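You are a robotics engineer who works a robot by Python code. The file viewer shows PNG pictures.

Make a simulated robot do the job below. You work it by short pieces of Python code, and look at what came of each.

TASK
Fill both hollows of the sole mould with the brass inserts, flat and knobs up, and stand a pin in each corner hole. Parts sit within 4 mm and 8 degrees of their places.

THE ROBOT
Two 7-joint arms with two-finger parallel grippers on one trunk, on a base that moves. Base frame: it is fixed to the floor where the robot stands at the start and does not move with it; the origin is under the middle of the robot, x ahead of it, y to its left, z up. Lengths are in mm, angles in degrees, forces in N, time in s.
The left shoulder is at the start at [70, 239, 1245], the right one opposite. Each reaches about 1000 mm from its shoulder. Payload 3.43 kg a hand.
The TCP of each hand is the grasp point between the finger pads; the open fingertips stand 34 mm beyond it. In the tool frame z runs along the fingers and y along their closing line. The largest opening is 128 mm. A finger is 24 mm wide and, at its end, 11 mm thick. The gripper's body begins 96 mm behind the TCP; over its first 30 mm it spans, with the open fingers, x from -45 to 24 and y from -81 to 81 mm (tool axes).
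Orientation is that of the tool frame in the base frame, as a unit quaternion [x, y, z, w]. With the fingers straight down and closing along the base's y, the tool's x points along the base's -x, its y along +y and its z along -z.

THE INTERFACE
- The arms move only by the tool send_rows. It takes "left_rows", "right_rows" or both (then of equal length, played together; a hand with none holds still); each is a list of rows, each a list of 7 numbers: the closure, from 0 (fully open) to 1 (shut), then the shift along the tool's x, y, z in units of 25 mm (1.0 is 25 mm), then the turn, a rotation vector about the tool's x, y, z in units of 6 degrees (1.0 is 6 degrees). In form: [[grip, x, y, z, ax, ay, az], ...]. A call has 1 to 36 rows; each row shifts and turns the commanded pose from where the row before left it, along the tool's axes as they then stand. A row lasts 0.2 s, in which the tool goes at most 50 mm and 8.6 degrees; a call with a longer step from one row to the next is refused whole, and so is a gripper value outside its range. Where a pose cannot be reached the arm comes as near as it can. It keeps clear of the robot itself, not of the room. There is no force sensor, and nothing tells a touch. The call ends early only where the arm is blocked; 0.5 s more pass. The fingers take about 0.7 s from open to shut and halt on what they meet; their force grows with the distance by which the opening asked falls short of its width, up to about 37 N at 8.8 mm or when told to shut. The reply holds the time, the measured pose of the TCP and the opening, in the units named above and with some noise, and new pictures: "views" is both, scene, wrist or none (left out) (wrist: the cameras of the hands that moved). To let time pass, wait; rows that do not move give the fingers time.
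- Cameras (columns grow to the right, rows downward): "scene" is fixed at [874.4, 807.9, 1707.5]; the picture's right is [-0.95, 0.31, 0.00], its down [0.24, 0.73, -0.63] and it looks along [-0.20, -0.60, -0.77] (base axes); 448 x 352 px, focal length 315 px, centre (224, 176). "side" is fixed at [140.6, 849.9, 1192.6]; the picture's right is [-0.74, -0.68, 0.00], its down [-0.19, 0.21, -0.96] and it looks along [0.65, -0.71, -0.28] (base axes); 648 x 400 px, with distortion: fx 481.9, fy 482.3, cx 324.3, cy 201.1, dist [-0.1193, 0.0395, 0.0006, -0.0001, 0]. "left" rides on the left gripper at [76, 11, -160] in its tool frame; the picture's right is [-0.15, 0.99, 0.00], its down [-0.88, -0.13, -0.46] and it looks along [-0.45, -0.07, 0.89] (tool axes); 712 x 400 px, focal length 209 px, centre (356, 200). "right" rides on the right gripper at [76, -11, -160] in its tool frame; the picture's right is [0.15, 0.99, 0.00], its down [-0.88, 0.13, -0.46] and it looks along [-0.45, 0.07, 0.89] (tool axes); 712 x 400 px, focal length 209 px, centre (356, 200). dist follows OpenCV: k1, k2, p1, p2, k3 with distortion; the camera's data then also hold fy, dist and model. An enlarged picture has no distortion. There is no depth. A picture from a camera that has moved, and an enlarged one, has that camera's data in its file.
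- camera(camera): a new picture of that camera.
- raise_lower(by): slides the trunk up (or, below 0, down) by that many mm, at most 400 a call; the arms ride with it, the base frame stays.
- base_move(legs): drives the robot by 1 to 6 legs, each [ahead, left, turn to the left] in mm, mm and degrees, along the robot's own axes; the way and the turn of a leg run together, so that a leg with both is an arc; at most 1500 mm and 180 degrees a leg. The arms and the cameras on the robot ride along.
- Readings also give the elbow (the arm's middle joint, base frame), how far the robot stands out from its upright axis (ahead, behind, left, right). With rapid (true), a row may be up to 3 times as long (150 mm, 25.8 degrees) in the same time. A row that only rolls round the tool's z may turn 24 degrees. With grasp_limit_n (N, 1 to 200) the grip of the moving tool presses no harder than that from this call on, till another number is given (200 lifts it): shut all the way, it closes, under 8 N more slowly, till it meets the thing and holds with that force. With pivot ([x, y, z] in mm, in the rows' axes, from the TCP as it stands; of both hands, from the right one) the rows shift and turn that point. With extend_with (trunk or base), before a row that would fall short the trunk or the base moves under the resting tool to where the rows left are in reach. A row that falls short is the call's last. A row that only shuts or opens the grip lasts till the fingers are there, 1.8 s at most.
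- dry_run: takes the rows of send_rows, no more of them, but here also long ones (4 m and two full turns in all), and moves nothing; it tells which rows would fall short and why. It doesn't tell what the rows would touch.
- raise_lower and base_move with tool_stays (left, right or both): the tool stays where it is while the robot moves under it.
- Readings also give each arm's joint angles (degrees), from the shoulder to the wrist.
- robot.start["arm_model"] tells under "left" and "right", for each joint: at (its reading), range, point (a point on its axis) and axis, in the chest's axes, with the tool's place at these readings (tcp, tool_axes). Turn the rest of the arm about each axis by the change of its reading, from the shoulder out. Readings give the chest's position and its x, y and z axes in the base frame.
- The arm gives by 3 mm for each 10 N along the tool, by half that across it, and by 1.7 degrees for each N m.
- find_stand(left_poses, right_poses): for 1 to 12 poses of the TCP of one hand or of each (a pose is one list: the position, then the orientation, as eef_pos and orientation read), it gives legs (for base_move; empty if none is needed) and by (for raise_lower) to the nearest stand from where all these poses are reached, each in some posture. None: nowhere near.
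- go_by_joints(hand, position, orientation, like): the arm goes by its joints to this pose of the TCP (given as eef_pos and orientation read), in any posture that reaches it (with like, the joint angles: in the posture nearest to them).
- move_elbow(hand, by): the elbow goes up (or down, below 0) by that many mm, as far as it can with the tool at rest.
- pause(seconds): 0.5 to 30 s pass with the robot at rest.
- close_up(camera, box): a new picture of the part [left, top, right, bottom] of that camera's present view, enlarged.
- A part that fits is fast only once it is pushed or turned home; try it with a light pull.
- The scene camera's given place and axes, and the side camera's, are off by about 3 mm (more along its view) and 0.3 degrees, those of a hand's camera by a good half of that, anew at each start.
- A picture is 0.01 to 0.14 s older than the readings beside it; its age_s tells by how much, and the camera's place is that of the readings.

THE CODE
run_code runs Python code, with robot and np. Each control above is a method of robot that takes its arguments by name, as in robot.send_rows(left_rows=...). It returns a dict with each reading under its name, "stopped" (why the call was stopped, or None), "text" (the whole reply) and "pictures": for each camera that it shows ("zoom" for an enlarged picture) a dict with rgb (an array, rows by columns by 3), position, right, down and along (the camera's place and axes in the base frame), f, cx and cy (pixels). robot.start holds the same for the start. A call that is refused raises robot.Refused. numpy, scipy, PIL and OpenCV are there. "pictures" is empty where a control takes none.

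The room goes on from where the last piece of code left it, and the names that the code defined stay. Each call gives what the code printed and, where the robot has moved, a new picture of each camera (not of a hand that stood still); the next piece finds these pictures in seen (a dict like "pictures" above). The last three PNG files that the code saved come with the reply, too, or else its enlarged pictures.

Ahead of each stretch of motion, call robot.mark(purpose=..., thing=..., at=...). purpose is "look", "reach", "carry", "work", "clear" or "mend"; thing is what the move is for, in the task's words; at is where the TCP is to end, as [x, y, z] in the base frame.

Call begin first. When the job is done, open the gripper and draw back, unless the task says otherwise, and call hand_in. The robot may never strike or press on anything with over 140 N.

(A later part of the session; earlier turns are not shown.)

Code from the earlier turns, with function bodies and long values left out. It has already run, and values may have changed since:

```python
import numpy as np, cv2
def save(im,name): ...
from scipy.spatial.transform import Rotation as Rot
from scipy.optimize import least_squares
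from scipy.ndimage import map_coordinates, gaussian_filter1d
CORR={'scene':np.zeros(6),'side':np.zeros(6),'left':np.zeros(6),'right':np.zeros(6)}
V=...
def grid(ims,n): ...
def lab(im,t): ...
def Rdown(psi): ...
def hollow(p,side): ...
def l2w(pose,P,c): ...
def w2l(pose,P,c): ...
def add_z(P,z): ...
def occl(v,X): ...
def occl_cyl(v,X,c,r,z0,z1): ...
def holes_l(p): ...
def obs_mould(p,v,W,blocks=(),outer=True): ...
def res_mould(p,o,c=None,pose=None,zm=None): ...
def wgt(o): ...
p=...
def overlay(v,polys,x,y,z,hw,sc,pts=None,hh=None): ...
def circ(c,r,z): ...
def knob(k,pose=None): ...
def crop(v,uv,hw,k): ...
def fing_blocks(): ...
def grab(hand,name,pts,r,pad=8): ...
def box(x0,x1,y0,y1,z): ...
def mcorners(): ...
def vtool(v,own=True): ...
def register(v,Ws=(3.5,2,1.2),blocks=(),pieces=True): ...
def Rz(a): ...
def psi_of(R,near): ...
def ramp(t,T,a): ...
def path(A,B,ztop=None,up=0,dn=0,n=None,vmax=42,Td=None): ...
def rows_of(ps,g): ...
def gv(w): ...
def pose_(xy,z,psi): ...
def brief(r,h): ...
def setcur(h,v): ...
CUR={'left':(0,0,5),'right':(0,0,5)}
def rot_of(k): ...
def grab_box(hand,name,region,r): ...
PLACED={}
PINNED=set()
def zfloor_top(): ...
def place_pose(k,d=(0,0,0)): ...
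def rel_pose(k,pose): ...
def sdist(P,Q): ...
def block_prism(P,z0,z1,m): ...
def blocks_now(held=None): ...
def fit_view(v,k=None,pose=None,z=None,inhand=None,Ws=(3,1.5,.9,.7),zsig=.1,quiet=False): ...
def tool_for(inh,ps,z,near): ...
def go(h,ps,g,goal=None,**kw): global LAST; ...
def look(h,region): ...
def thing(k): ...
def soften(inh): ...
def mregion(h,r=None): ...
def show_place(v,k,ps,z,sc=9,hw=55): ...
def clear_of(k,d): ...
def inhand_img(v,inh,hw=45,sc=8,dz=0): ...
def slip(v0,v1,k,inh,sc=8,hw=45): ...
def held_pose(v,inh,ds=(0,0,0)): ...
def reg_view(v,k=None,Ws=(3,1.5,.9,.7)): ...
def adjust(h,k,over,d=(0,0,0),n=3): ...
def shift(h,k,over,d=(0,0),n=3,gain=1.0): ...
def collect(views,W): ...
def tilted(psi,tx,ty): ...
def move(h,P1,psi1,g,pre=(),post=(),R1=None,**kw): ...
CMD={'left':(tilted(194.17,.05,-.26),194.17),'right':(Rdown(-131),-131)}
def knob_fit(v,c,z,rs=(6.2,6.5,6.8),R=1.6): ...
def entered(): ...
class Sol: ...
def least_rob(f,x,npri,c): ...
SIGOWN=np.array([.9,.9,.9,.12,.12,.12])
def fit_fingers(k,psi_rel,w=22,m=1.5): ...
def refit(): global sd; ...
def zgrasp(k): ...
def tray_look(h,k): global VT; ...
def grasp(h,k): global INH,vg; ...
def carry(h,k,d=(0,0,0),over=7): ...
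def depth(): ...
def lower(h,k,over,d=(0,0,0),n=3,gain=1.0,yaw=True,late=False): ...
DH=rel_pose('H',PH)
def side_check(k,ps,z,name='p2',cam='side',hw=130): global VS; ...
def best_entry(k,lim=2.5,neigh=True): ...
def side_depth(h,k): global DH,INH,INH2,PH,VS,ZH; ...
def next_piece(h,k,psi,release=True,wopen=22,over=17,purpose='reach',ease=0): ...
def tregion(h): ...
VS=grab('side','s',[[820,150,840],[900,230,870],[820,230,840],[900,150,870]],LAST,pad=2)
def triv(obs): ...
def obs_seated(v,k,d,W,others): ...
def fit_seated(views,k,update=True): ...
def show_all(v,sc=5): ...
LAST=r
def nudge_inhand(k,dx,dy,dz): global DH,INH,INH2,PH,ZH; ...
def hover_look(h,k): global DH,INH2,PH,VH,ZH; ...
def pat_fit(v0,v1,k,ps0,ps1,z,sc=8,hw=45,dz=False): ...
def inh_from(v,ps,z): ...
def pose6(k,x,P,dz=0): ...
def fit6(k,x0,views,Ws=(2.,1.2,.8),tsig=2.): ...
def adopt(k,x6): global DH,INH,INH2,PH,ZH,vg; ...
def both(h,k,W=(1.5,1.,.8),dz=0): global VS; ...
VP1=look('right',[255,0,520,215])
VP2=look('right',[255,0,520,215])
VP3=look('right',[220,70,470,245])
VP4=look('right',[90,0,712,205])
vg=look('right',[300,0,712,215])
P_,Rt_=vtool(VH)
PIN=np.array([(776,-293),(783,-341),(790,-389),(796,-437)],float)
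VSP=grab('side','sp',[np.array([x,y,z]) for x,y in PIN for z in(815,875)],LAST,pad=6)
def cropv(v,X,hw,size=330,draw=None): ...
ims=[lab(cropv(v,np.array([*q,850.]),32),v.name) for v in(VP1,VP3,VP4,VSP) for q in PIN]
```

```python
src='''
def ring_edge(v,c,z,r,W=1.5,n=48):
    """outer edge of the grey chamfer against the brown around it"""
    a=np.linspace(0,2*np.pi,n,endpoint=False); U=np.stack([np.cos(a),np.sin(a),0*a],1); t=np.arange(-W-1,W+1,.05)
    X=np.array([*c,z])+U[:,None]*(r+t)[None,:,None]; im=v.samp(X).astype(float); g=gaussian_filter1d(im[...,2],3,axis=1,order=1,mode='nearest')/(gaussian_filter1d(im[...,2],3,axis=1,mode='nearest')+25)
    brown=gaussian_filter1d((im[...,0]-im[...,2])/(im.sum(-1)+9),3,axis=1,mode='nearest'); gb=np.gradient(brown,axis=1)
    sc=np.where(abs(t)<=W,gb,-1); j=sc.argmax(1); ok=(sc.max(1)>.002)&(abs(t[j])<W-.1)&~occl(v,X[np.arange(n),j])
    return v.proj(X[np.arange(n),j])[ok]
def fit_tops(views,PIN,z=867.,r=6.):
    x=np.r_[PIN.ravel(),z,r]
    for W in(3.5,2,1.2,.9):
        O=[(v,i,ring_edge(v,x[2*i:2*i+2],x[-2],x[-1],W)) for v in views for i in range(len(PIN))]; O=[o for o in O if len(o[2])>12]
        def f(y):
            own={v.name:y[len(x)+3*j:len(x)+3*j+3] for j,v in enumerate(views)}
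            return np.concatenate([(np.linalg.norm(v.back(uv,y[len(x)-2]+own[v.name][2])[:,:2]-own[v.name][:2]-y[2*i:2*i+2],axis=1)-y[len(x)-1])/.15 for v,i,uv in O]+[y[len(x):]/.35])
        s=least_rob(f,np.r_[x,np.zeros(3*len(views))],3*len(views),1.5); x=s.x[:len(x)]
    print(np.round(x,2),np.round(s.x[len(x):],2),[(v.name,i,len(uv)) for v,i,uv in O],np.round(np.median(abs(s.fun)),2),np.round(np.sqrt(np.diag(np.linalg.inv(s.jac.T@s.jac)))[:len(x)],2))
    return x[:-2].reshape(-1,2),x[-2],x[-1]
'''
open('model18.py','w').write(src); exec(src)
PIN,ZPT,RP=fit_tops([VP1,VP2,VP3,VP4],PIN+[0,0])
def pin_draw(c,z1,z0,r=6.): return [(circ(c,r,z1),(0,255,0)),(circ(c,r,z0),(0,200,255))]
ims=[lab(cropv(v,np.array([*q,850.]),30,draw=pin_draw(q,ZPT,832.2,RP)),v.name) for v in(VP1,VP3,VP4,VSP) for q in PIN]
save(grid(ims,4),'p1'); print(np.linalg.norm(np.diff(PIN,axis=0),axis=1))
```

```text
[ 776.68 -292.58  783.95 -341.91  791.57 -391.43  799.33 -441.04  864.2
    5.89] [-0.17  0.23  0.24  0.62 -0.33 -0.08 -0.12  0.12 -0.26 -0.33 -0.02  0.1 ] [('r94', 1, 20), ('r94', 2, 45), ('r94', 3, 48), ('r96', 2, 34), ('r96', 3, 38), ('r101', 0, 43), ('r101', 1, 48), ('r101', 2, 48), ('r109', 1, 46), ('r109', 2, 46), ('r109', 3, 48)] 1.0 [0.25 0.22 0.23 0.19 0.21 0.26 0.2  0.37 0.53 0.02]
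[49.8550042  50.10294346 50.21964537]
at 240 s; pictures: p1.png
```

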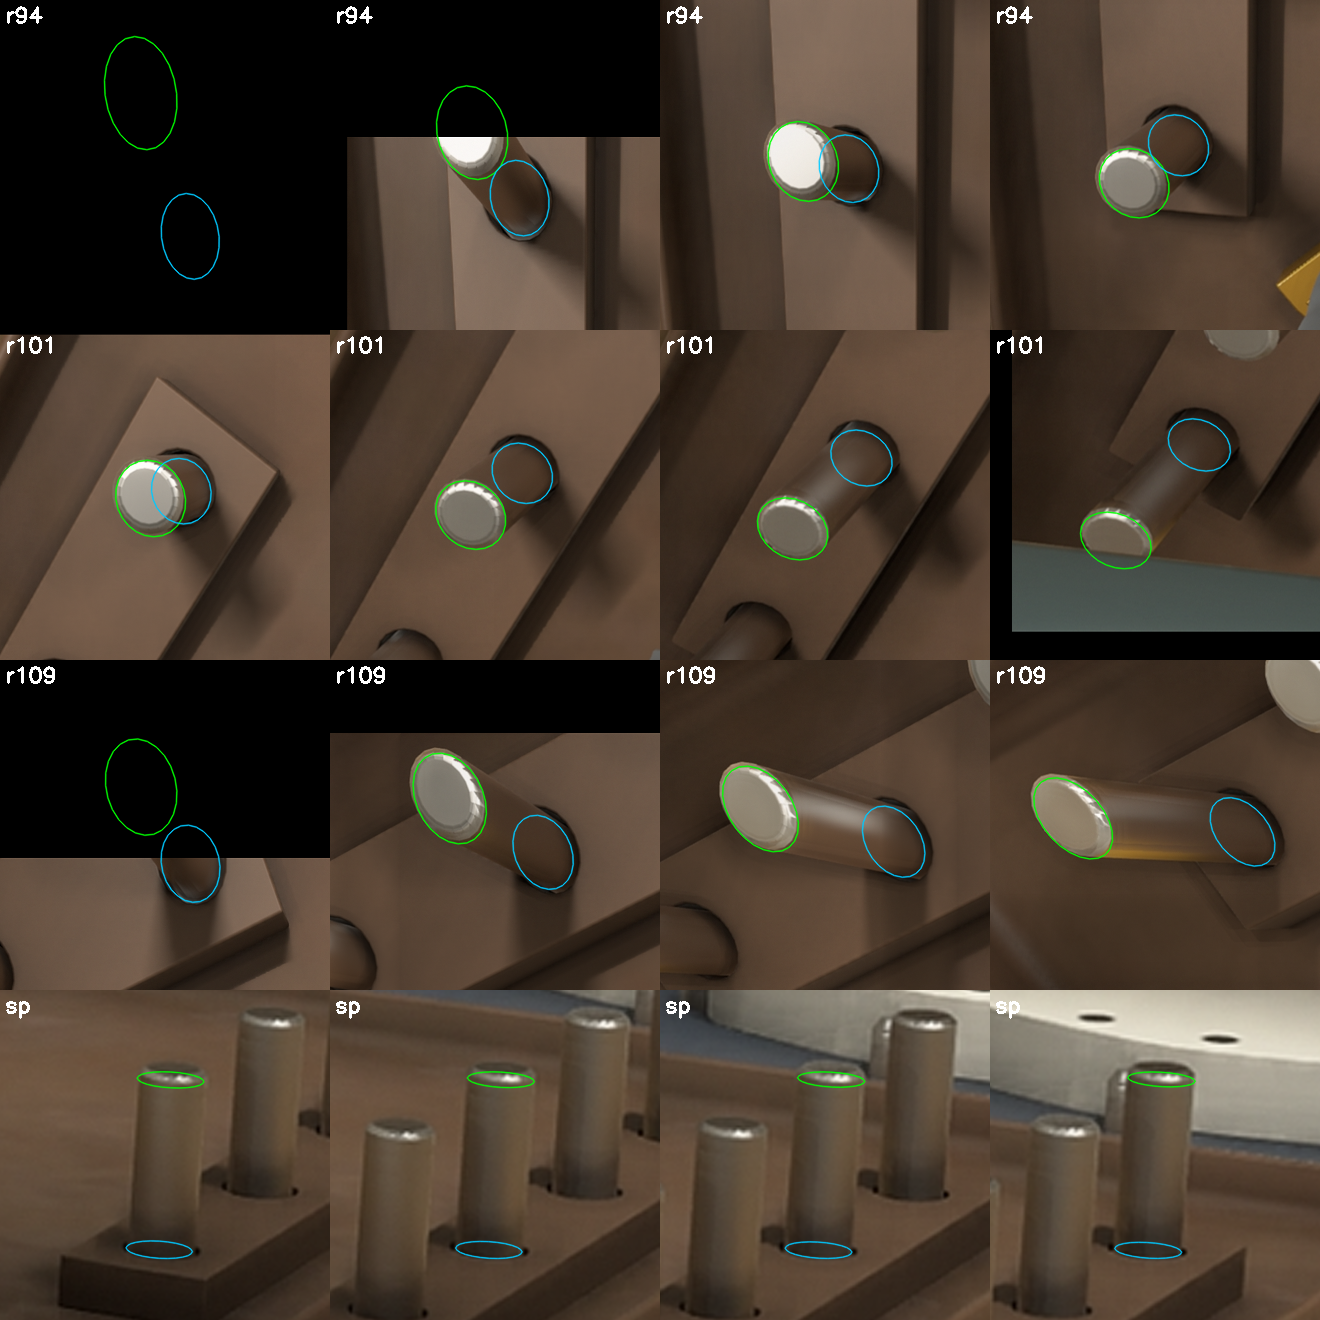

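```python
HOLE=l2w(p['mp'],holes_l(p),0); zm=p['zm'][0]; print(HOLE,p['hr'],p['hp'],p['bev'])
ims=[]
for nm in V:
    v=V[nm]
    if v.cam not in('right',): continue
    for j,h in enumerate(HOLE):
        X=np.array([*h,zm]); C,_=v.pose()
        if np.linalg.norm(X[:2]-C[:2])<175 and not occl(v,X[None])[0]:
            ims.append(lab(overlay(v,[(circ(h,6.4,zm),(255,0,0)),(circ(h,6.4,zm-13.9),(0,255,0))],h[0],h[1],zm,11,15),f'{nm} h{j}'))
print(len(ims)); save(grid(ims[:12],4),'p1')
VSM=grab('side','sm',[np.array([*h,zm])+d for h in HOLE for d in([12,12,0],[-12,-12,0])],LAST,pad=6); VSM.tools=[]
save(np.hstack([cropv(VSM,np.array([*h,zm]),14,400,[(circ(h,6.4,zm),(255,0,0))]) for h in HOLE]),'p2')
def chain(goals,h='right'):
    A=(CUR[h][0],*CMD[h]); ps=[(A[0],A[1])]
    for P1,psi in goals: ps.append((np.array(P1,float),Rdown(psi)))
    return robot.dry_run(**{h+'_rows':rows_of(ps,1.0)})['text']
for i,j,a,b in((0,1,-60,-30),(1,0,-80,-130),(2,2,-85,-60),(3,3,-85,-110)):
    print(i,j,chain([([*CUR['right'][0][:2],930],-92),([*PIN[i],930],a),([*PIN[i],879],a),([*PIN[i],940],a),([*((PIN[i]+HOLE[j])/2),940],(a+b)/2),([*HOLE[j],940],b),([*HOLE[j],888],b),([*HOLE[j],960],b)]))
```

```text
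[[632.94782087 162.54108723]
 [896.43307625 229.58767121]
 [951.62487379  12.6903439 ]
 [688.13961842 -54.35624008]] [6.40527434] [135.94091016 111.90463028] [ 0.08890066  0.49803045 -0.3527916   0.01490866 -0.12347291]
6
0 1 every row is in reach
1 0 every row is in reach
2 2 every row is in reach
3 3 every row is in reach
at 240 s; pictures: scene, side, p1.png, p2.png
```

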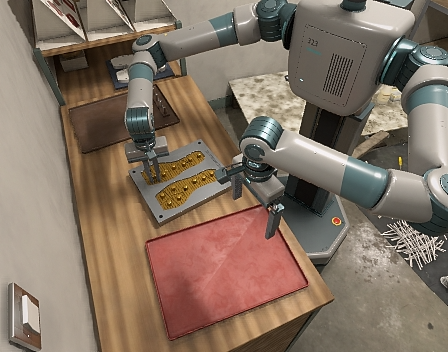

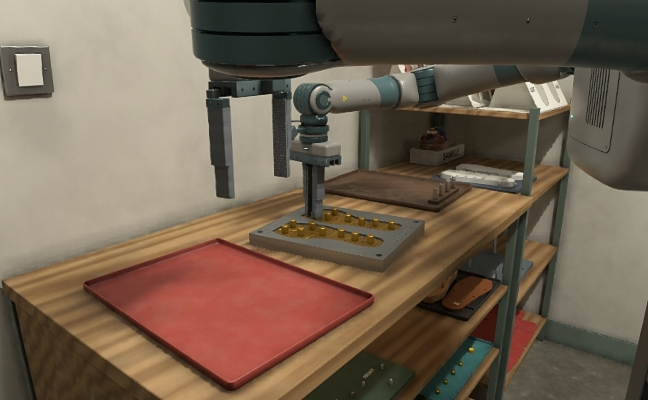

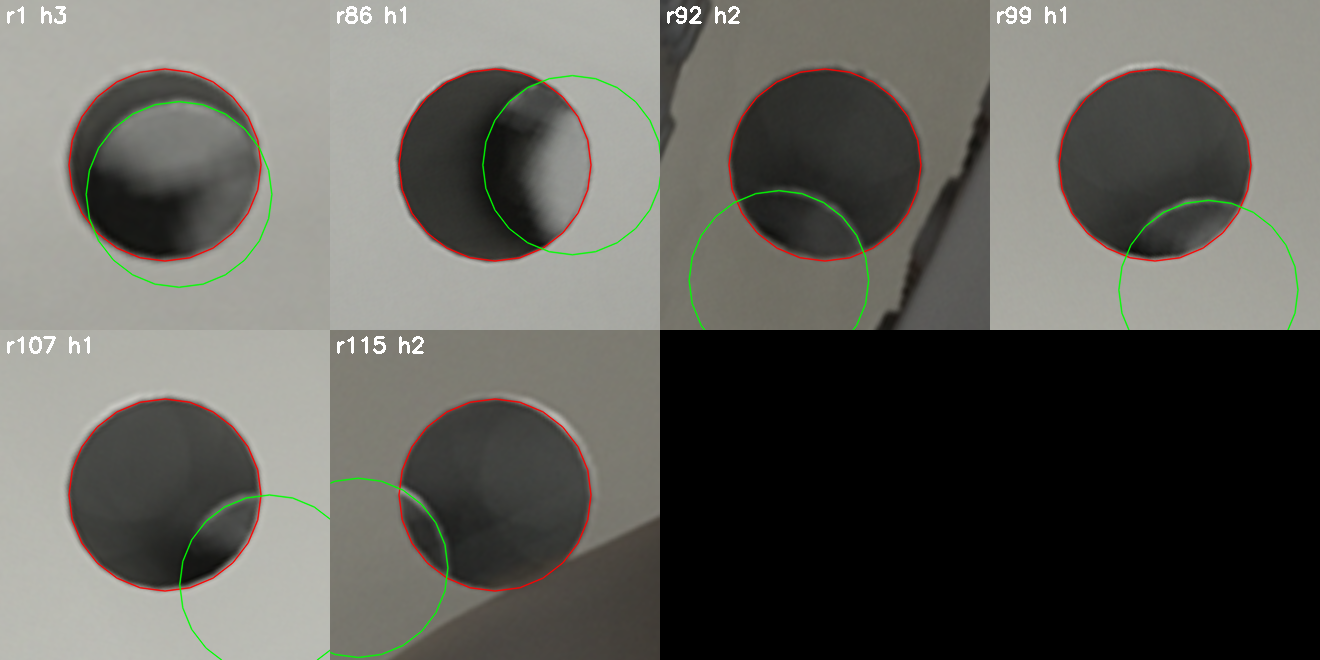

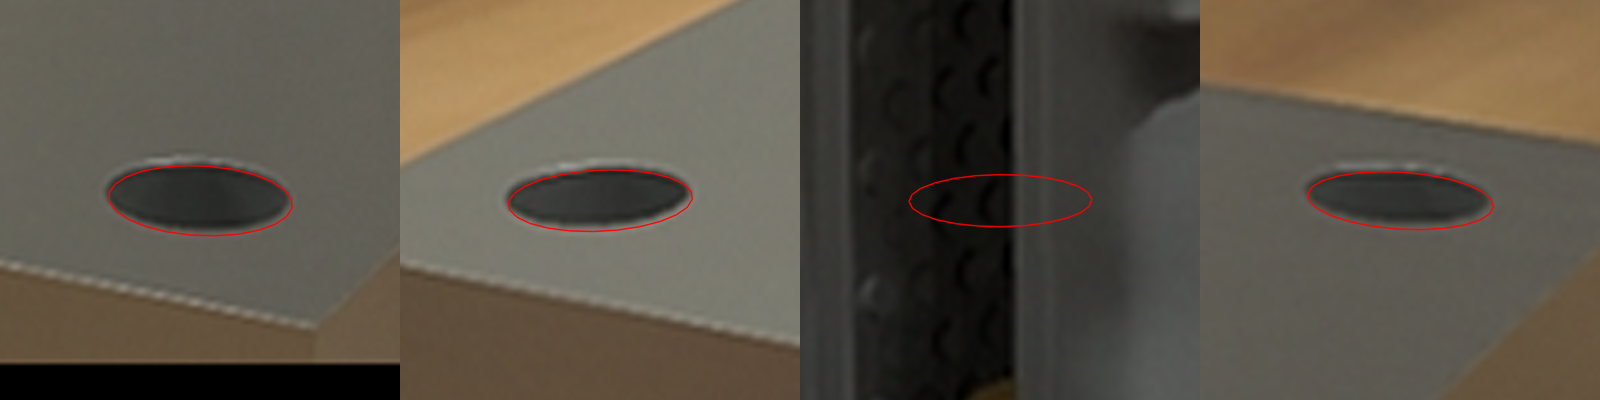

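```python
src='''
ZRING=865.3; ZTOP=866.5; LPIN=44.3; ZGP=ZTOP-22+34
CORNER={0:'left heel corner',1:'left toe corner',2:'right toe corner',3:'right heel corner'}
def next_pin(h,i,psi,wopen=20,up=18,ztop=925,what='placed brass insert'):
    robot.mark(purpose='clear',thing=what,at=(CUR[h][0]+[0,0,30]).tolist())
    go(h,[[gv(wopen),0,0,0,0,0,0]],None)
    robot.mark(purpose='reach',thing='pin',at=[*PIN[i],ZGP])
    move(h,[*PIN[i],ZGP+12],psi,lambda n:np.where(np.arange(n)<4,gv(wopen),gv(30)),ztop=ztop,up=up,dn=17)
def ring_fit(v,c,z,Ws=(3,1.5,.9),r=5.9):
    c=np.array(c,float)
    for W in Ws:
        uv=ring_edge(v,c,z,r,W,72); Q=v.back(uv,z)[:,:2]
        s=least_rob(lambda x:np.r_[(np.linalg.norm(Q-x,axis=1)-r)/.15,(x-c)/5],c,2,1.5); c=s.x
    return c,uv,np.median(abs(s.fun))
def pin_look(h,i):
    global VT,PC
    VT=look(h,[300,120,420,225]); setcur(h,VT); P,R=vtool(VT)
    PC,uv,m=ring_fit(VT,PIN[i],ZRING)
    print(' tool',np.round(P,2),'pin',np.round(PC,2),'vs plan',np.round(PC-PIN[i],2),'off axis',np.round(PC-(P+R[:,2]*(P[2]-ZRING))[:2],2),len(uv),round(m,2),'tilt',np.round(np.degrees(R[:2,2]),2))
    save(overlay(VT,[(circ(PC,5.9,ZRING),(0,255,0))],PC[0],PC[1],ZRING,25,14,uv),'p1')
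'''
open('model19.py','w').write(src); exec(src)
next_pin('right',0,-60); pin_look('right',0)
```

```text
t 240.7 right [883.9  75.7 882. ] psi -92.27 tilt [-0.24  0.25] w 19.3 q [67.9, 49.9, -77.0, 99.3, -104.6, 87.9, -8.5] elb [784.9, -252.0, 1140.5] chest z 1245.4 stopped None
t 244.8 right [ 777.2 -292.7  892. ] psi -60.16 tilt [-0.1   0.06] w 29.3 q [58.7, 101.2, -85.4, 122.4, -99.6, 64.8, -65.1] elb [569.8, -523.0, 1275.8] chest z 1247.4 stopped None
 tool [ 777.   -293.73  891.43] pin [ 776.58 -294.07] vs plan [-0.11 -1.49] off axis [-0.37 -0.38] 72 0.98 tilt [-0.11  0.08]
at 245 s; pictures: scene, right, side, p1.png
```

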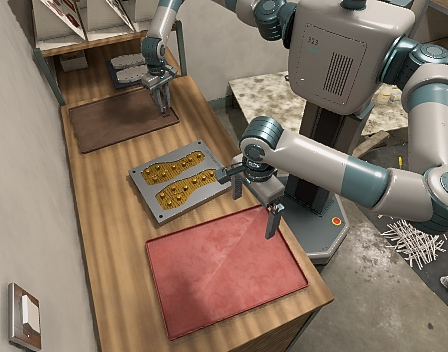

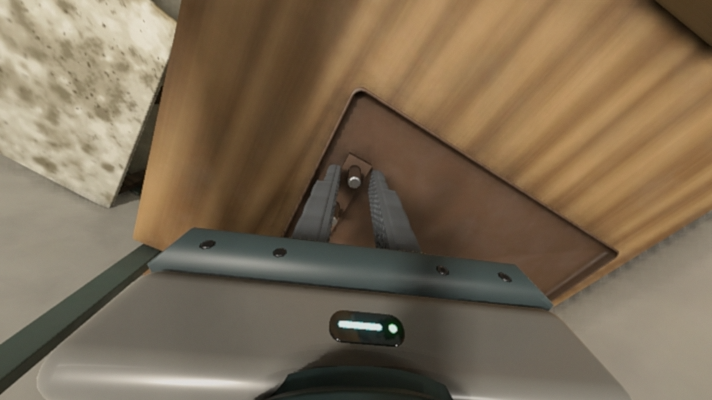

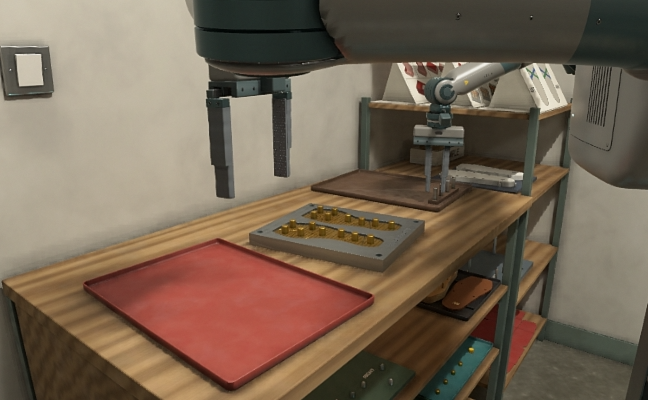

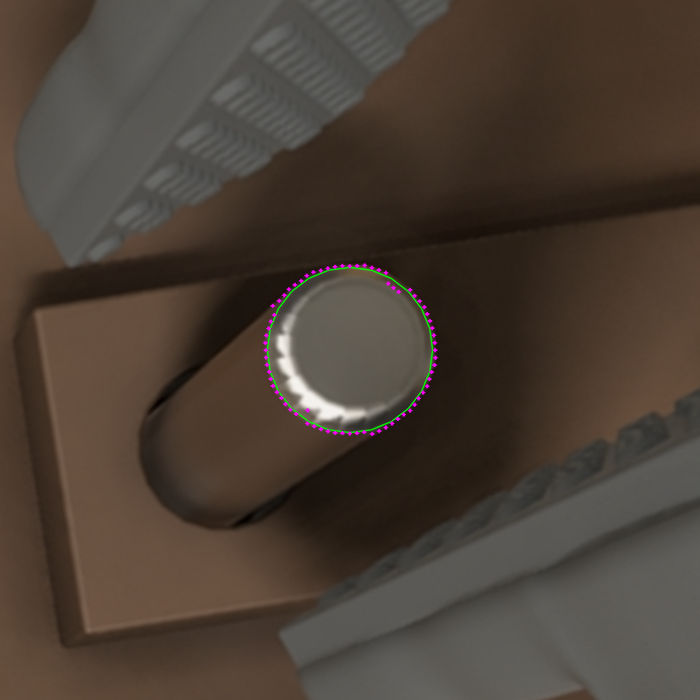

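```python
VSM=grab('side','sm',[np.array([*h,zm])+d for h in HOLE for d in([12,12,0],[-12,-12,0])],LAST,pad=6); VSM.tools=[]
src='''
def ell_off(v,c,r=6.42,z=None):
    """pixel offset of the hole's outline from where the model puts it"""
    z=p['zm'][0] if z is None else z; a=np.linspace(0,2*np.pi,72,endpoint=False); uv=v.proj(add_z(c+r*np.stack([np.cos(a),np.sin(a)],1),z))
    t=np.roll(uv,-1,0)-np.roll(uv,1,0); n=t[:,::-1]*[-1,1]; n/=np.linalg.norm(n,axis=1,keepdims=True); n*=np.sign(((uv-uv.mean(0))*n).sum(1))[:,None]
    g=cv2.GaussianBlur(v.im.astype('f4').mean(2),(0,0),.8); s=np.arange(-4,4.01,.1); G=uv[:,None]+n[:,None]*s[None,:,None]
    pr=map_coordinates(g,[G[...,1],G[...,0]],order=3); d=np.gradient(pr,axis=1); e=s[d.argmax(1)]
    so=least_rob(lambda x:np.r_[(n@x[:2]+x[2]-e)/.3,x/3],np.zeros(3),3,1.5); return so.x
def pin_grasp(h):
    global vg,PINH
    r=move(h,[*PC,ZGP],CMD[h][1],gv(30),post=[[1.0,0,0,0,0,0,0]],n=3); assert 10<r[h+'_gripper_width']<13.5
    vg=look(h,[300,120,420,235]); setcur(h,vg); P,R=vtool(vg)
    PINH=R.T@(np.array([*PC,ZTOP-LPIN])-P); PINH[1]=0; print(' bottom in tool',np.round(PINH,2))
    save(overlay(vg,[(circ(PC,6,ZRING),(0,255,0)),(circ(PC,6,832.2),(0,200,255))],PC[0],PC[1],ZRING,25,14),'p1')
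'''
open('model20.py','w').write(src); exec(src)
SOFF=[ell_off(VSM,h) for h in HOLE]; print(np.round(SOFF,2),VSM.f,VSM.im.shape)
save(np.hstack([cropv(VSM,np.array([*h,zm]),14,400,[(circ(h,6.4,zm),(255,0,0))]) for h in HOLE]),'p2')
pin_grasp('right')
```

```text
[[-0.76 -0.92 -0.35]
 [-0.61 -0.83 -0.31]
 [-0.62 -0.81 -0.27]
 [-0.74 -0.82 -0.41]] 2881.0 (400, 1102, 3)
t 246.3 right [ 775.4 -291.7  877.5] psi -60.16 tilt [-0.1   0.06] w 10.5 q [57.7, 100.3, -86.5, 121.7, -100.9, 63.0, -64.5] elb [577.4, -517.1, 1275.6] chest z 1247.4 stopped None
 bottom in tool [-1.82  0.   56.26]
at 246 s; pictures: scene, right, side, p2.png, p1.png
```

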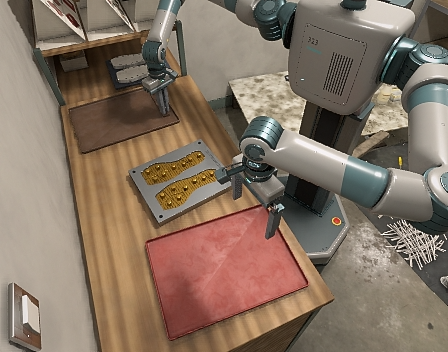

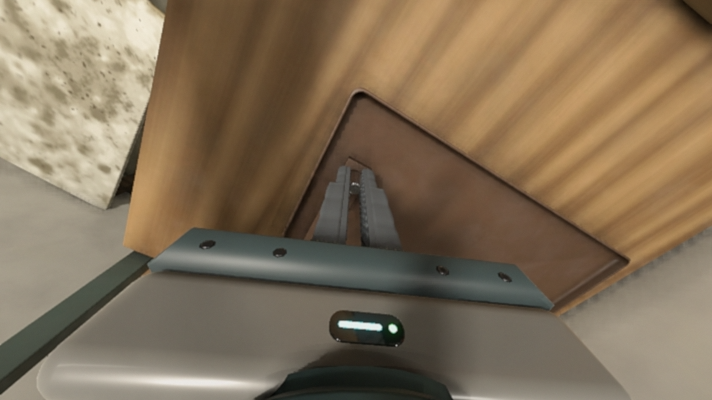

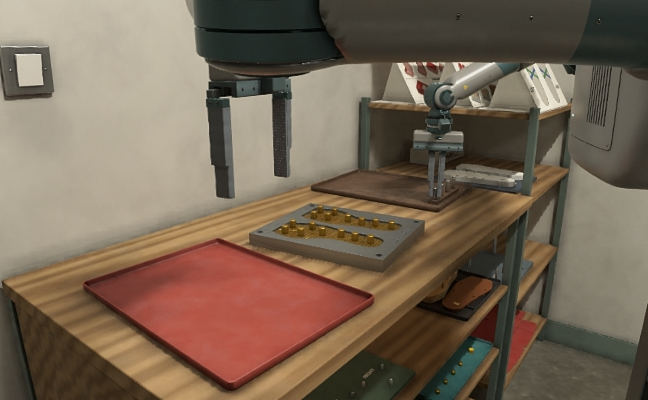

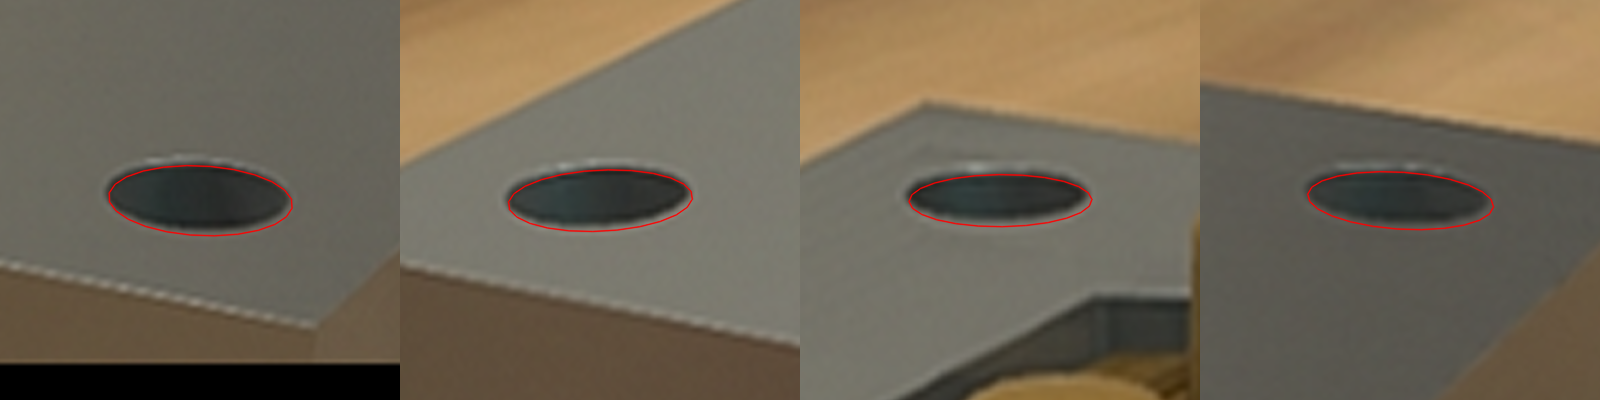

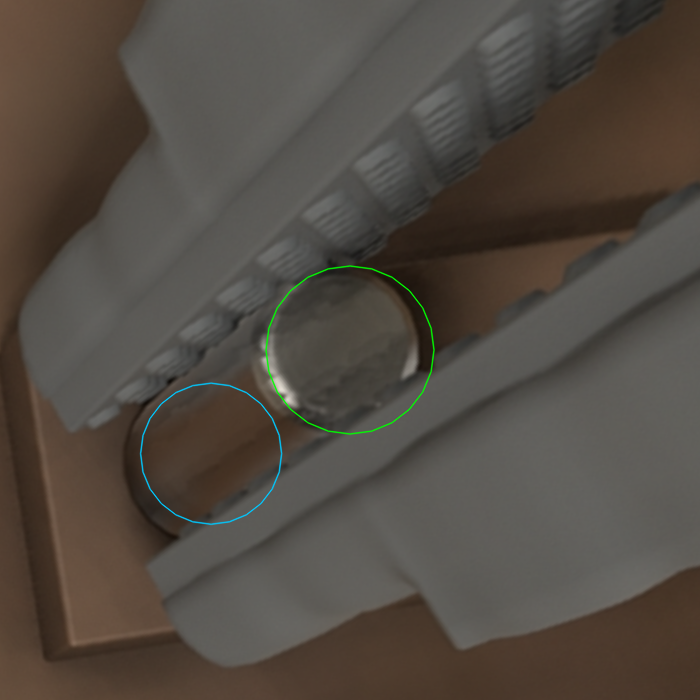

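```python
src='''
def pin_carry(h,j,psi,over=6.5):
    P1=np.array([*HOLE[j],p['zm'][0]+over])-Rdown(psi)@PINH
    robot.mark(purpose='carry',thing='pin ('+CORNER[j]+' hole)',at=(P1-[0,0,over+14]).tolist())
    r=move(h,P1,psi,1.0,ztop=946,up=20,dn=22); assert r[h+'_gripper_width']>9.5
def reg_mould(v,Ws=(3,1.5,.9,.7),skip=None):
    v.pins=set(PINNED)|({skip} if skip is not None else set())
    for W in Ws:
        P,R=vtool(v); B=P+R@PINH
        o=obs_mould(p,v,W,blocks_now()+[lambda v,X:occl_cyl(v,X,B[:2],9,B[2],B[2]+45)])
        s=least_squares(lambda x:np.concatenate([wgt(o)*res_mould(p,o,CORR[v.cam]+x),x/SIGOWN*.7]),v.own,loss='cauchy',f_scale=max(1.5,W*1.5)); v.own=s.x
    v.O=[o]; v.ok=None
    print(v.name,'own',np.round(v.own,2),'sd',np.round(np.sqrt(np.diag(np.linalg.inv(s.jac.T@s.jac))),2),'n',len(o['uv']),'med',np.round(np.median(abs(s.fun)),2))
def pin_views(h,j):
    global VH,VS
    VH=look(h,mregion(h)); reg_mould(VH,skip=j); setcur(h,VH)
    c=np.array([*HOLE[j],p['zm'][0]+12]); VS=grab('side','s',[c+d for d in([20,20,-25],[-20,-20,-25],[20,20,35],[-20,-20,35])],LAST,pad=2); VS.tools=[(*vtool(VH),12.)]
    VS.c=VS.c+SOFF[j][:2]
def pin_show(j,B,ax,pts=(None,None),name='p1'):
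    ims=[]
    e1=np.cross([0,1,0],ax); e1/=np.linalg.norm(e1); e2=np.cross(ax,e1); a=np.linspace(0,2*np.pi,48,endpoint=False)[:,None]; U=np.cos(a)*e1+np.sin(a)*e2
    for v,uv,X,hw in((VH,pts[0],np.array([*HOLE[j],p['zm'][0]+4]),15),(VS,pts[1],B+ax*9,22)):
        D=[(add_z(HOLE[j]+6.42*np.c_[np.cos(a),np.sin(a)],p['zm'][0]),(255,0,0)),(B+ax*1.2+6*U,(0,255,0))]
        if v is VS: D+=[(B+4.8*U,(0,200,255))]
        C=v.pose()[0]; s=np.cross(B-C,ax); s/=np.linalg.norm(s); D+=[(np.array([B+sg*6*s+ax*1.2,B+sg*6*s+ax*22]),(0,255,0)) for sg in(1,-1)]
        im0=cropv(v,X,hw,480); im=cropv(v,X,hw,480,D)
        if uv is not None:
            c=v.proj(X); sc=240/(hw*v.f/((X-C)@v.pose()[1][2]))
            for u in (uv-c)*sc+240: cv2.circle(im,tuple(np.round(u*16).astype(int)),20,(255,0,255),-1,cv2.LINE_AA,4)
        ims+=[im0,im]
    save(grid(ims,2),name)
'''
open('model21.py','w').write(src); exec(src)
print(VSM.c, VSM.proj(np.array([800,100,846.])))
PINH=np.array([-1.1,0,56.2])
pin_carry('right',1,-30); pin_views('right',1)
P_,R_=vtool(VH); B=P_+R_@PINH; print('bottom',B-[*HOLE[1],zm]); pin_show(1,B,-R_[:,2])
```

```text
[470.          37.85108904] [528.68441899 195.33875082]
t 251.4 right [897.  230.7 905.7] psi -29.91 tilt [-0.17 -0.19] w 10.5 q [74.2, 29.9, -78.1, 80.6, -104.2, 91.5, -69.8] elb [801.2, -96.2, 1147.3] chest z 1244.3 stopped None
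r118 own [ 0.8   0.19 -0.78  0.08 -0.07 -0.07] sd [0.07 0.09 0.11 0.02 0.02 0.01] n 123 med 0.12
bottom [ 1.07530586 -0.85256355  3.91942288]
at 251 s; pictures: scene, right, side, p1.png
```

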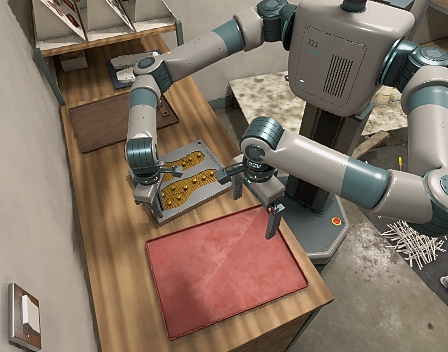

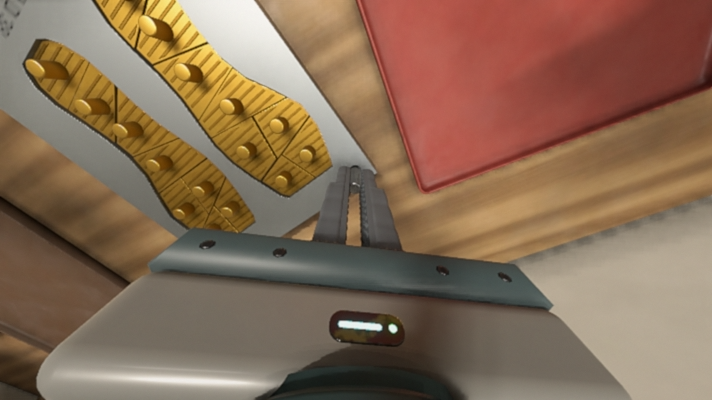

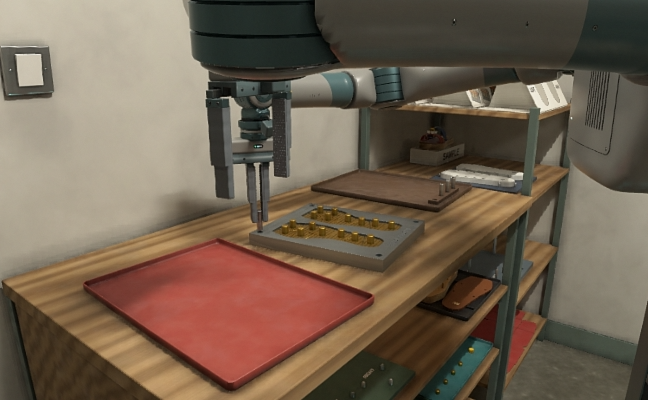

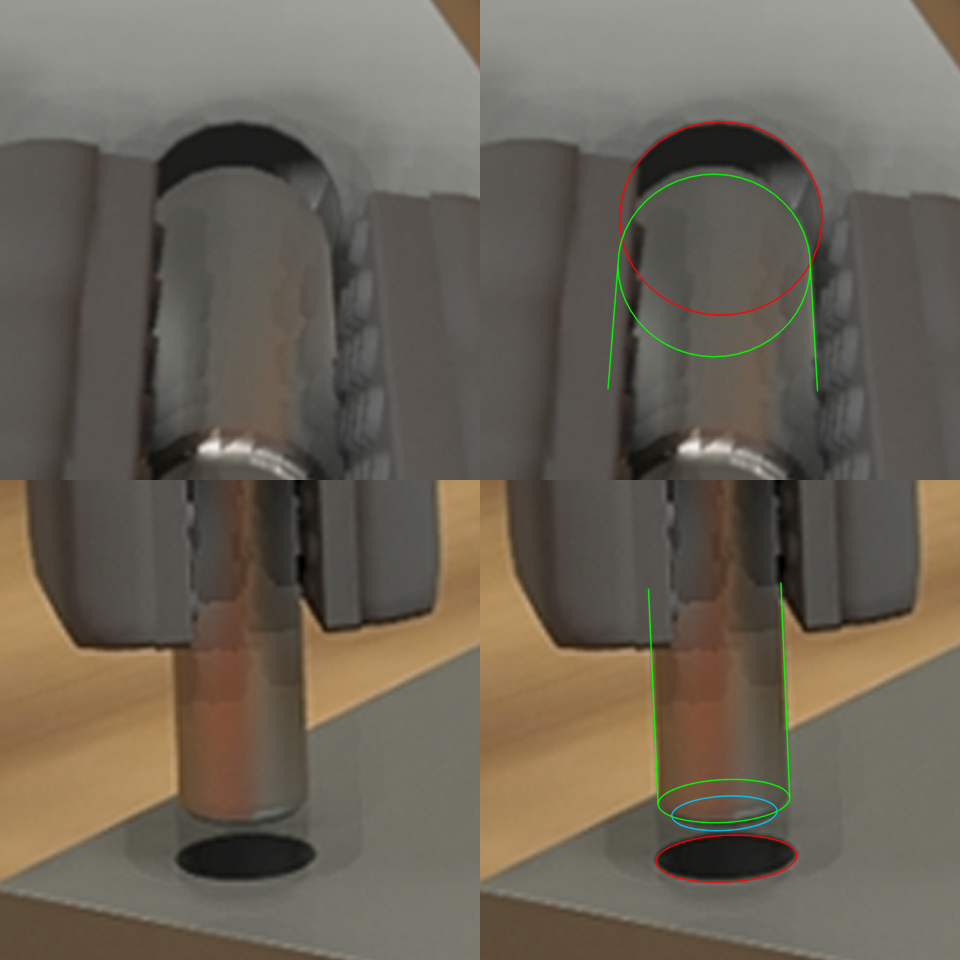

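```python
X=np.array([*HOLE[1],zm+3]); a=cropv(VS,X,10,700); b=cropv(VH,X,11,700)
def stretch(im): 
    f=im.astype('f4'); lo,hi=np.percentile(f,1),np.percentile(f,99); return ((f-lo)/(hi-lo)*255).clip(0,255).astype('u1')
c=cropv(VSP,np.array([*PIN[0],863]),10,700)
save(np.hstack([stretch(a),stretch(b),stretch(c)]),'p2')
```

```text
at 251 s; pictures: none, as the robot has not moved
```

```python
save(cv2.resize(np.hstack([stretch(a),stretch(b),stretch(c)]),(1800,600)),'p2')
```

```text
at 251 s; pictures: p2.png
```

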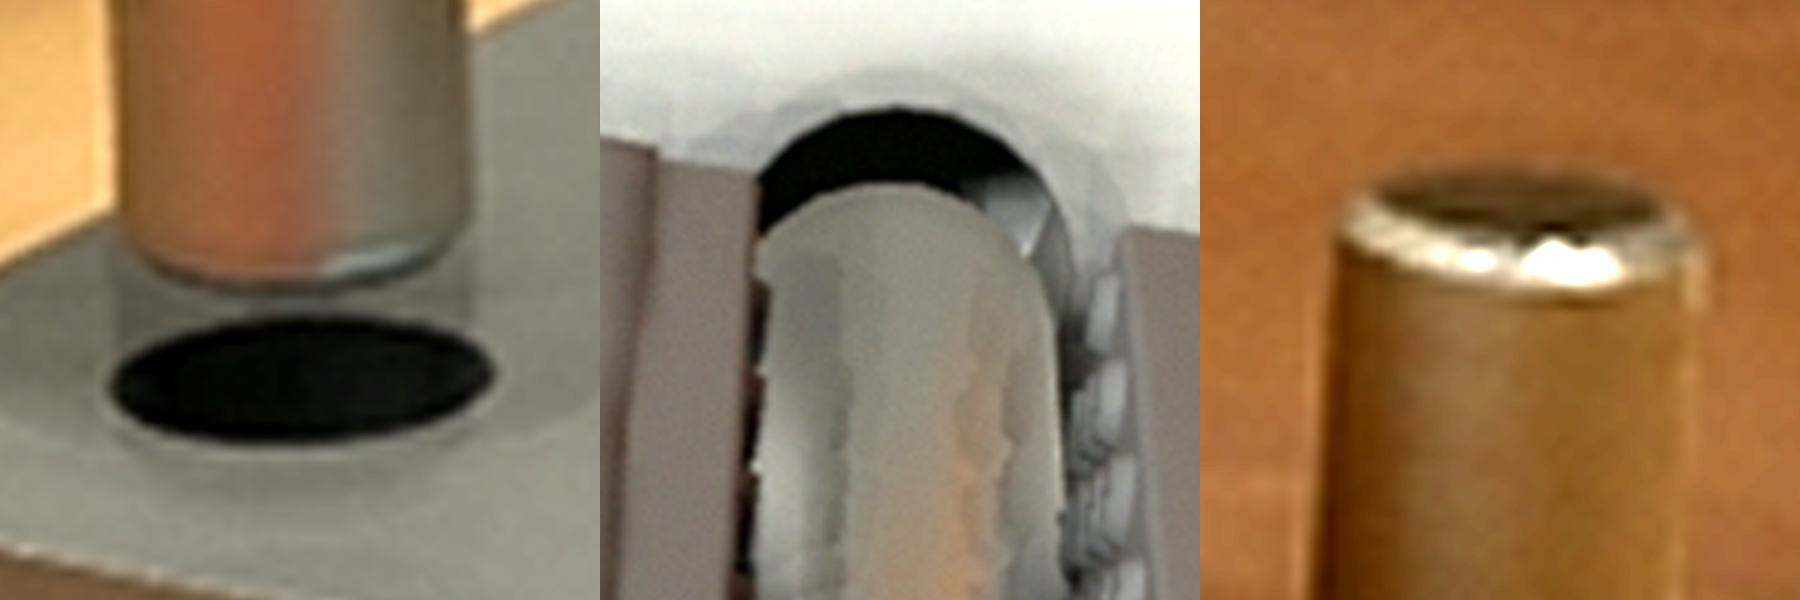

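```python
src='''
_a=np.linspace(0,2*np.pi,96,endpoint=False)
FOOT=np.array([[r*np.cos(a),r*np.sin(a),z] for r,z in((4.8,0),(5.26,.09),(5.65,.35),(5.91,.74),(6,1.2)) for a in _a])
def pin_pts(x,Q): return x[:3]+Q@Rot.from_rotvec(np.radians([-x[4],x[3],0])).as_matrix().T
def edge1(v,uv,n,W,L=2.,sign=0):
    s=np.arange(-W-3,W+3.01,.2); t=n[:,::-1]*[-1,1]; G=uv[:,None,None]+n[:,None,None]*s[None,:,None,None]+t[:,None,None]*np.linspace(-L,L,5)[None,None,:,None]
    pr=np.stack([map_coordinates(v.im[...,c].astype('f4'),[G[...,1],G[...,0]],order=1).mean(2) for c in range(3)],-1)
    g=gaussian_filter1d(pr,4,axis=1,order=1,mode='nearest'); m=np.linalg.norm(g,axis=2) if not sign else np.clip(sign*g.mean(2),0,None)*1.7
    j=np.where(abs(s)<=W,m,0).argmax(1); i=np.arange(len(j)); ok=(m[i,j]>.7)&(abs(s[j])<W-.25)
    return ok,uv+n*s[j][:,None]
def pin_fit(j,x0,Ws=(1.2,.7,.5),sig=(2,2,2,1,1),show=True):
    x=np.array(x0,float); zm=p['zm'][0]
    for W in Ws:
        OB=[]
        for v in(VH,VS):
            C=v.pose()[0]; ppm=v.f/np.linalg.norm(x[:3]-C); U=v.proj(pin_pts(x,FOOT)); d=v.proj(x[:3])-v.proj(pin_pts(x,np.array([[0,0,5.]]))[0]); a0=np.arctan2(d[1],d[0])
            an=a0+np.radians(np.arange(-60,61,4) if v is VH else np.arange(-24,25,3)); n=np.c_[np.cos(an),np.sin(an)]; Q=FOOT[(n@U.T).argmax(1)]; sg=np.full(len(Q),-1 if v is VH else 1)
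            if v is VS:
                s=np.cross(x[:3]-C,[0,0,1.]); s/=np.linalg.norm(s); hs=np.arange(2.5,14,.7)
                for k in(1,-1):
                    q=k*6*s+hs[:,None]*[0,0,1.]; nn=v.proj(x[:3]+k*s)-v.proj(x[:3]); Q=np.vstack([Q,q]); n=np.vstack([n,np.tile(nn/np.linalg.norm(nn),(len(hs),1))]); sg=np.r_[sg,np.zeros(len(hs))]
            X=pin_pts(x,Q); good=(X[:,2]>zm+.8)|(np.linalg.norm(v.back(v.proj(X),zm)[:,:2]-HOLE[j],axis=1)<5.7)
            ok=np.zeros(len(Q),bool); uv=np.zeros((len(Q),2))
            for g in(-1,0,1):
                m=sg==g
                if m.any(): ok[m],uv[m]=edge1(v,v.proj(X[m]),n[m],W*ppm,sign=g)
            if v is VH:
                P,R=vtool(v); T=(v.back(uv,P[2]-34)-P)@R; good&=(abs(T[:,1])<4.4)|(T[:,0]>13)
            ok&=good; OB.append((v,uv[ok],Q[ok],n[ok],ppm))
        f=lambda y:np.concatenate([((uv-v.proj(pin_pts(y,Q)))*n).sum(1)/ppm/.1 for v,uv,Q,n,ppm in OB if len(uv)]+[(y-x0)/sig])
        s=least_rob(f,x,5,1.5); x=s.x
    print(' pin foot off hole',np.round(x[:3]-[*HOLE[j],zm],2),'lean',np.round(x[3:],2),'sd',np.round(np.sqrt(np.diag(np.linalg.inv(s.jac.T@s.jac))),2),'n',[len(o[1]) for o in OB],'med',np.round(np.median(abs(s.fun)),2))
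    if show: pin_show(j,x[:3],pin_pts(x,np.array([[0,0,1.]]))[0]-x[:3],(OB[0][1],OB[1][1]))
    return x
def pin_guess():
    P,R=vtool(VH); return np.r_[P+R@PINH,np.degrees((R@PINAX)[:2])]
def pin_adopt(x):
    global PINH,PINAX
    P,R=vtool(VH); PINH=R.T@(x[:3]-P); PINAX=R.T@(pin_pts(x,np.array([[0,0,1.]]))[0]-x[:3]); print(' in hand',np.round(PINH,2),np.round(np.degrees(PINAX[:2]),2))
'''
open('model22.py','w').write(src); exec(src)
PINAX=np.array([0,0,-1.]); xp=pin_fit(1,pin_guess())
```

```text
pin foot off hole [ 0.55 -0.51  4.52] lean [0.36 0.19] sd [0.06 0.07 0.08 0.79 0.7 ] n [19, 48] med 0.62
at 251 s; pictures: p1.png
```

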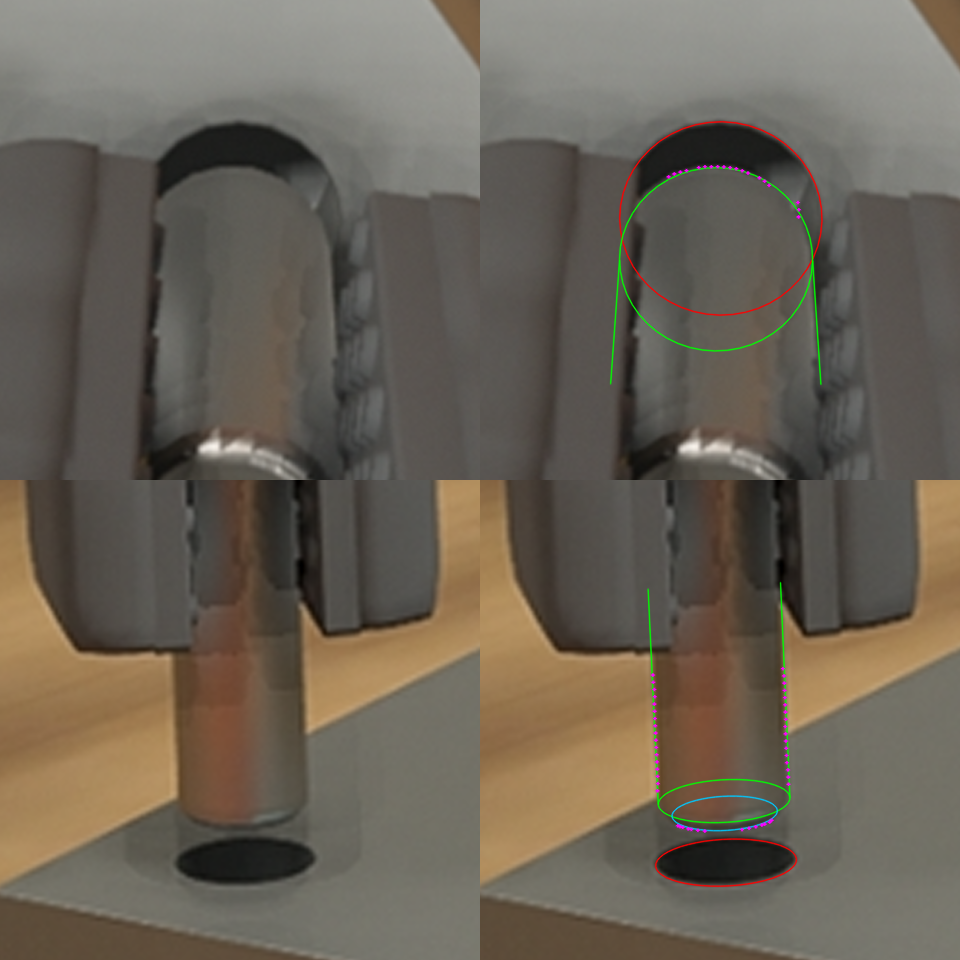

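```python
src='''
def pin_lower(h,j,over,d=(0,0),n=3,gain=1.,fit=True):
    global xp
    P,R,a=CUR[h]; B=P+R@PINH; e=np.array([*(HOLE[j]+d),p['zm'][0]+over])-B; e[:2]*=gain; P1=P+e
    ps=path((P,*CMD[h]),(P1,*CMD[h]),n=n)
    for i in range(1,len(ps)): ps[i]=(np.array([*P1[:2],ps[i][0][2]]),ps[i][1])
    r=go(h,rows_of(ps,1.0),None,(P1,R,a)); pin_views(h,j); g=pin_guess()
    print(' asked',np.round(e,2),'error',np.round(CUR[h][0]-P1,2),'foot by the hand',np.round(g[:3]-[*HOLE[j],p['zm'][0]],2))
    xp=pin_fit(j,g,(.7,.5),sig=(.4,.4,.4,.7,.7)) if fit else g
    if not fit: pin_show(j,g[:3],R@PINAX)
'''
open('model23.py','w').write(src); exec(src)
pin_adopt(xp); pin_lower('right',1,1.0)
```

```text
in hand [-4.70e-01  3.00e-02  5.56e+01] [-0.09  0.14]
t 252.2 right [895.2 230.7 903.5] psi -29.91 tilt [-0.28 -0.16] w 10.5 q [74.0, 29.7, -78.2, 80.7, -104.3, 91.4, -69.6] elb [800.5, -97.2, 1142.9] chest z 1244.3 stopped None
r119 own [ 0.42  0.49 -0.19 -0.02 -0.06 -0.18] sd [0.07 0.09 0.11 0.02 0.02 0.01] n 124 med 0.12
 asked [-0.55  0.51 -3.52] error [-1.13  0.4   1.13] foot by the hand [-1.14  0.38  2.13]
 pin foot off hole [-0.96  0.25  1.97] lean [0.4  0.21] sd [0.1  0.08 0.35 0.59 0.53] n [23, 34] med 0.59
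at 252 s; pictures: scene, side, p1.png
```

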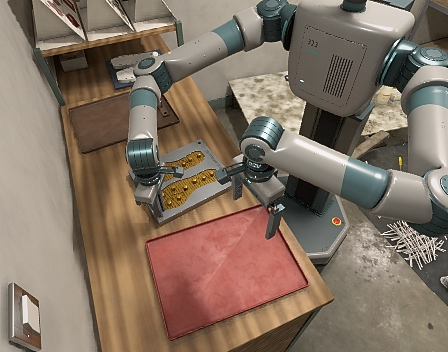

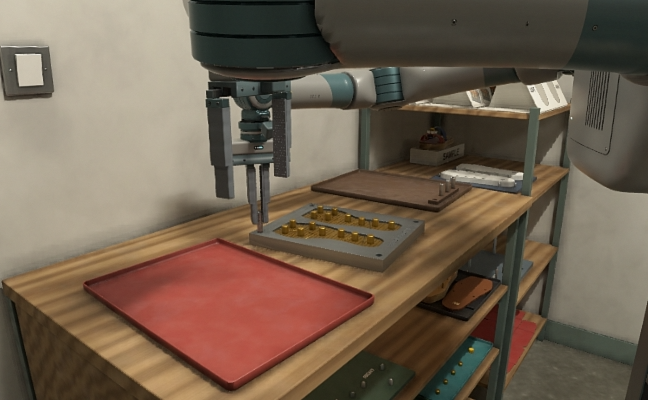

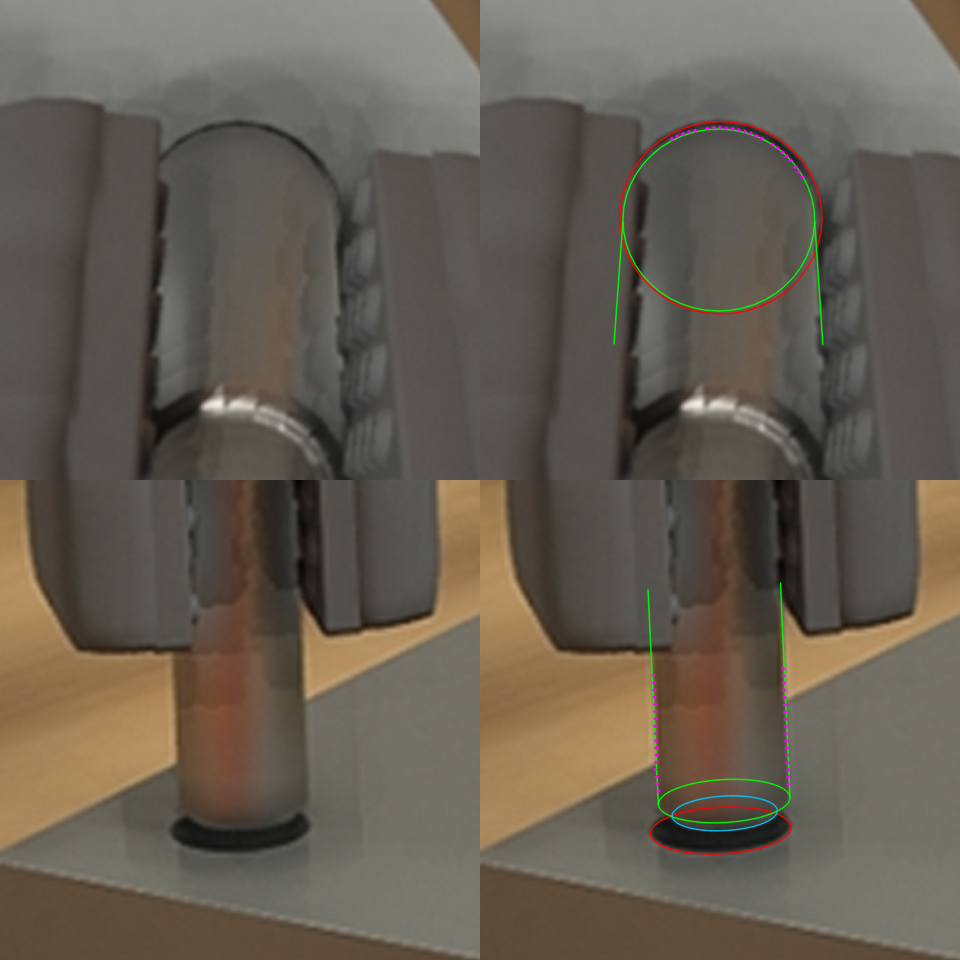

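```python
pin_lower('right',1,-2.6,gain=.55,n=3,fit=False)
```

```text
t 253.2 right [895.4 230.3 899.6] psi -29.91 tilt [-0.28 -0.16] w 10.5 q [73.6, 29.8, -78.3, 80.5, -104.6, 91.0, -69.8] elb [805.9, -101.7, 1139.7] chest z 1244.3 stopped None
r120 own [ 0.82  1.29  0.1   0.07 -0.1  -0.11] sd [0.07 0.09 0.11 0.02 0.02 0.01] n 120 med 0.11
 asked [ 0.63 -0.21 -4.73] error [ 0.18 -0.66 -0.48] foot by the hand [-0.33 -0.49 -3.08]
at 253 s; pictures: scene, right, side, p1.png
```

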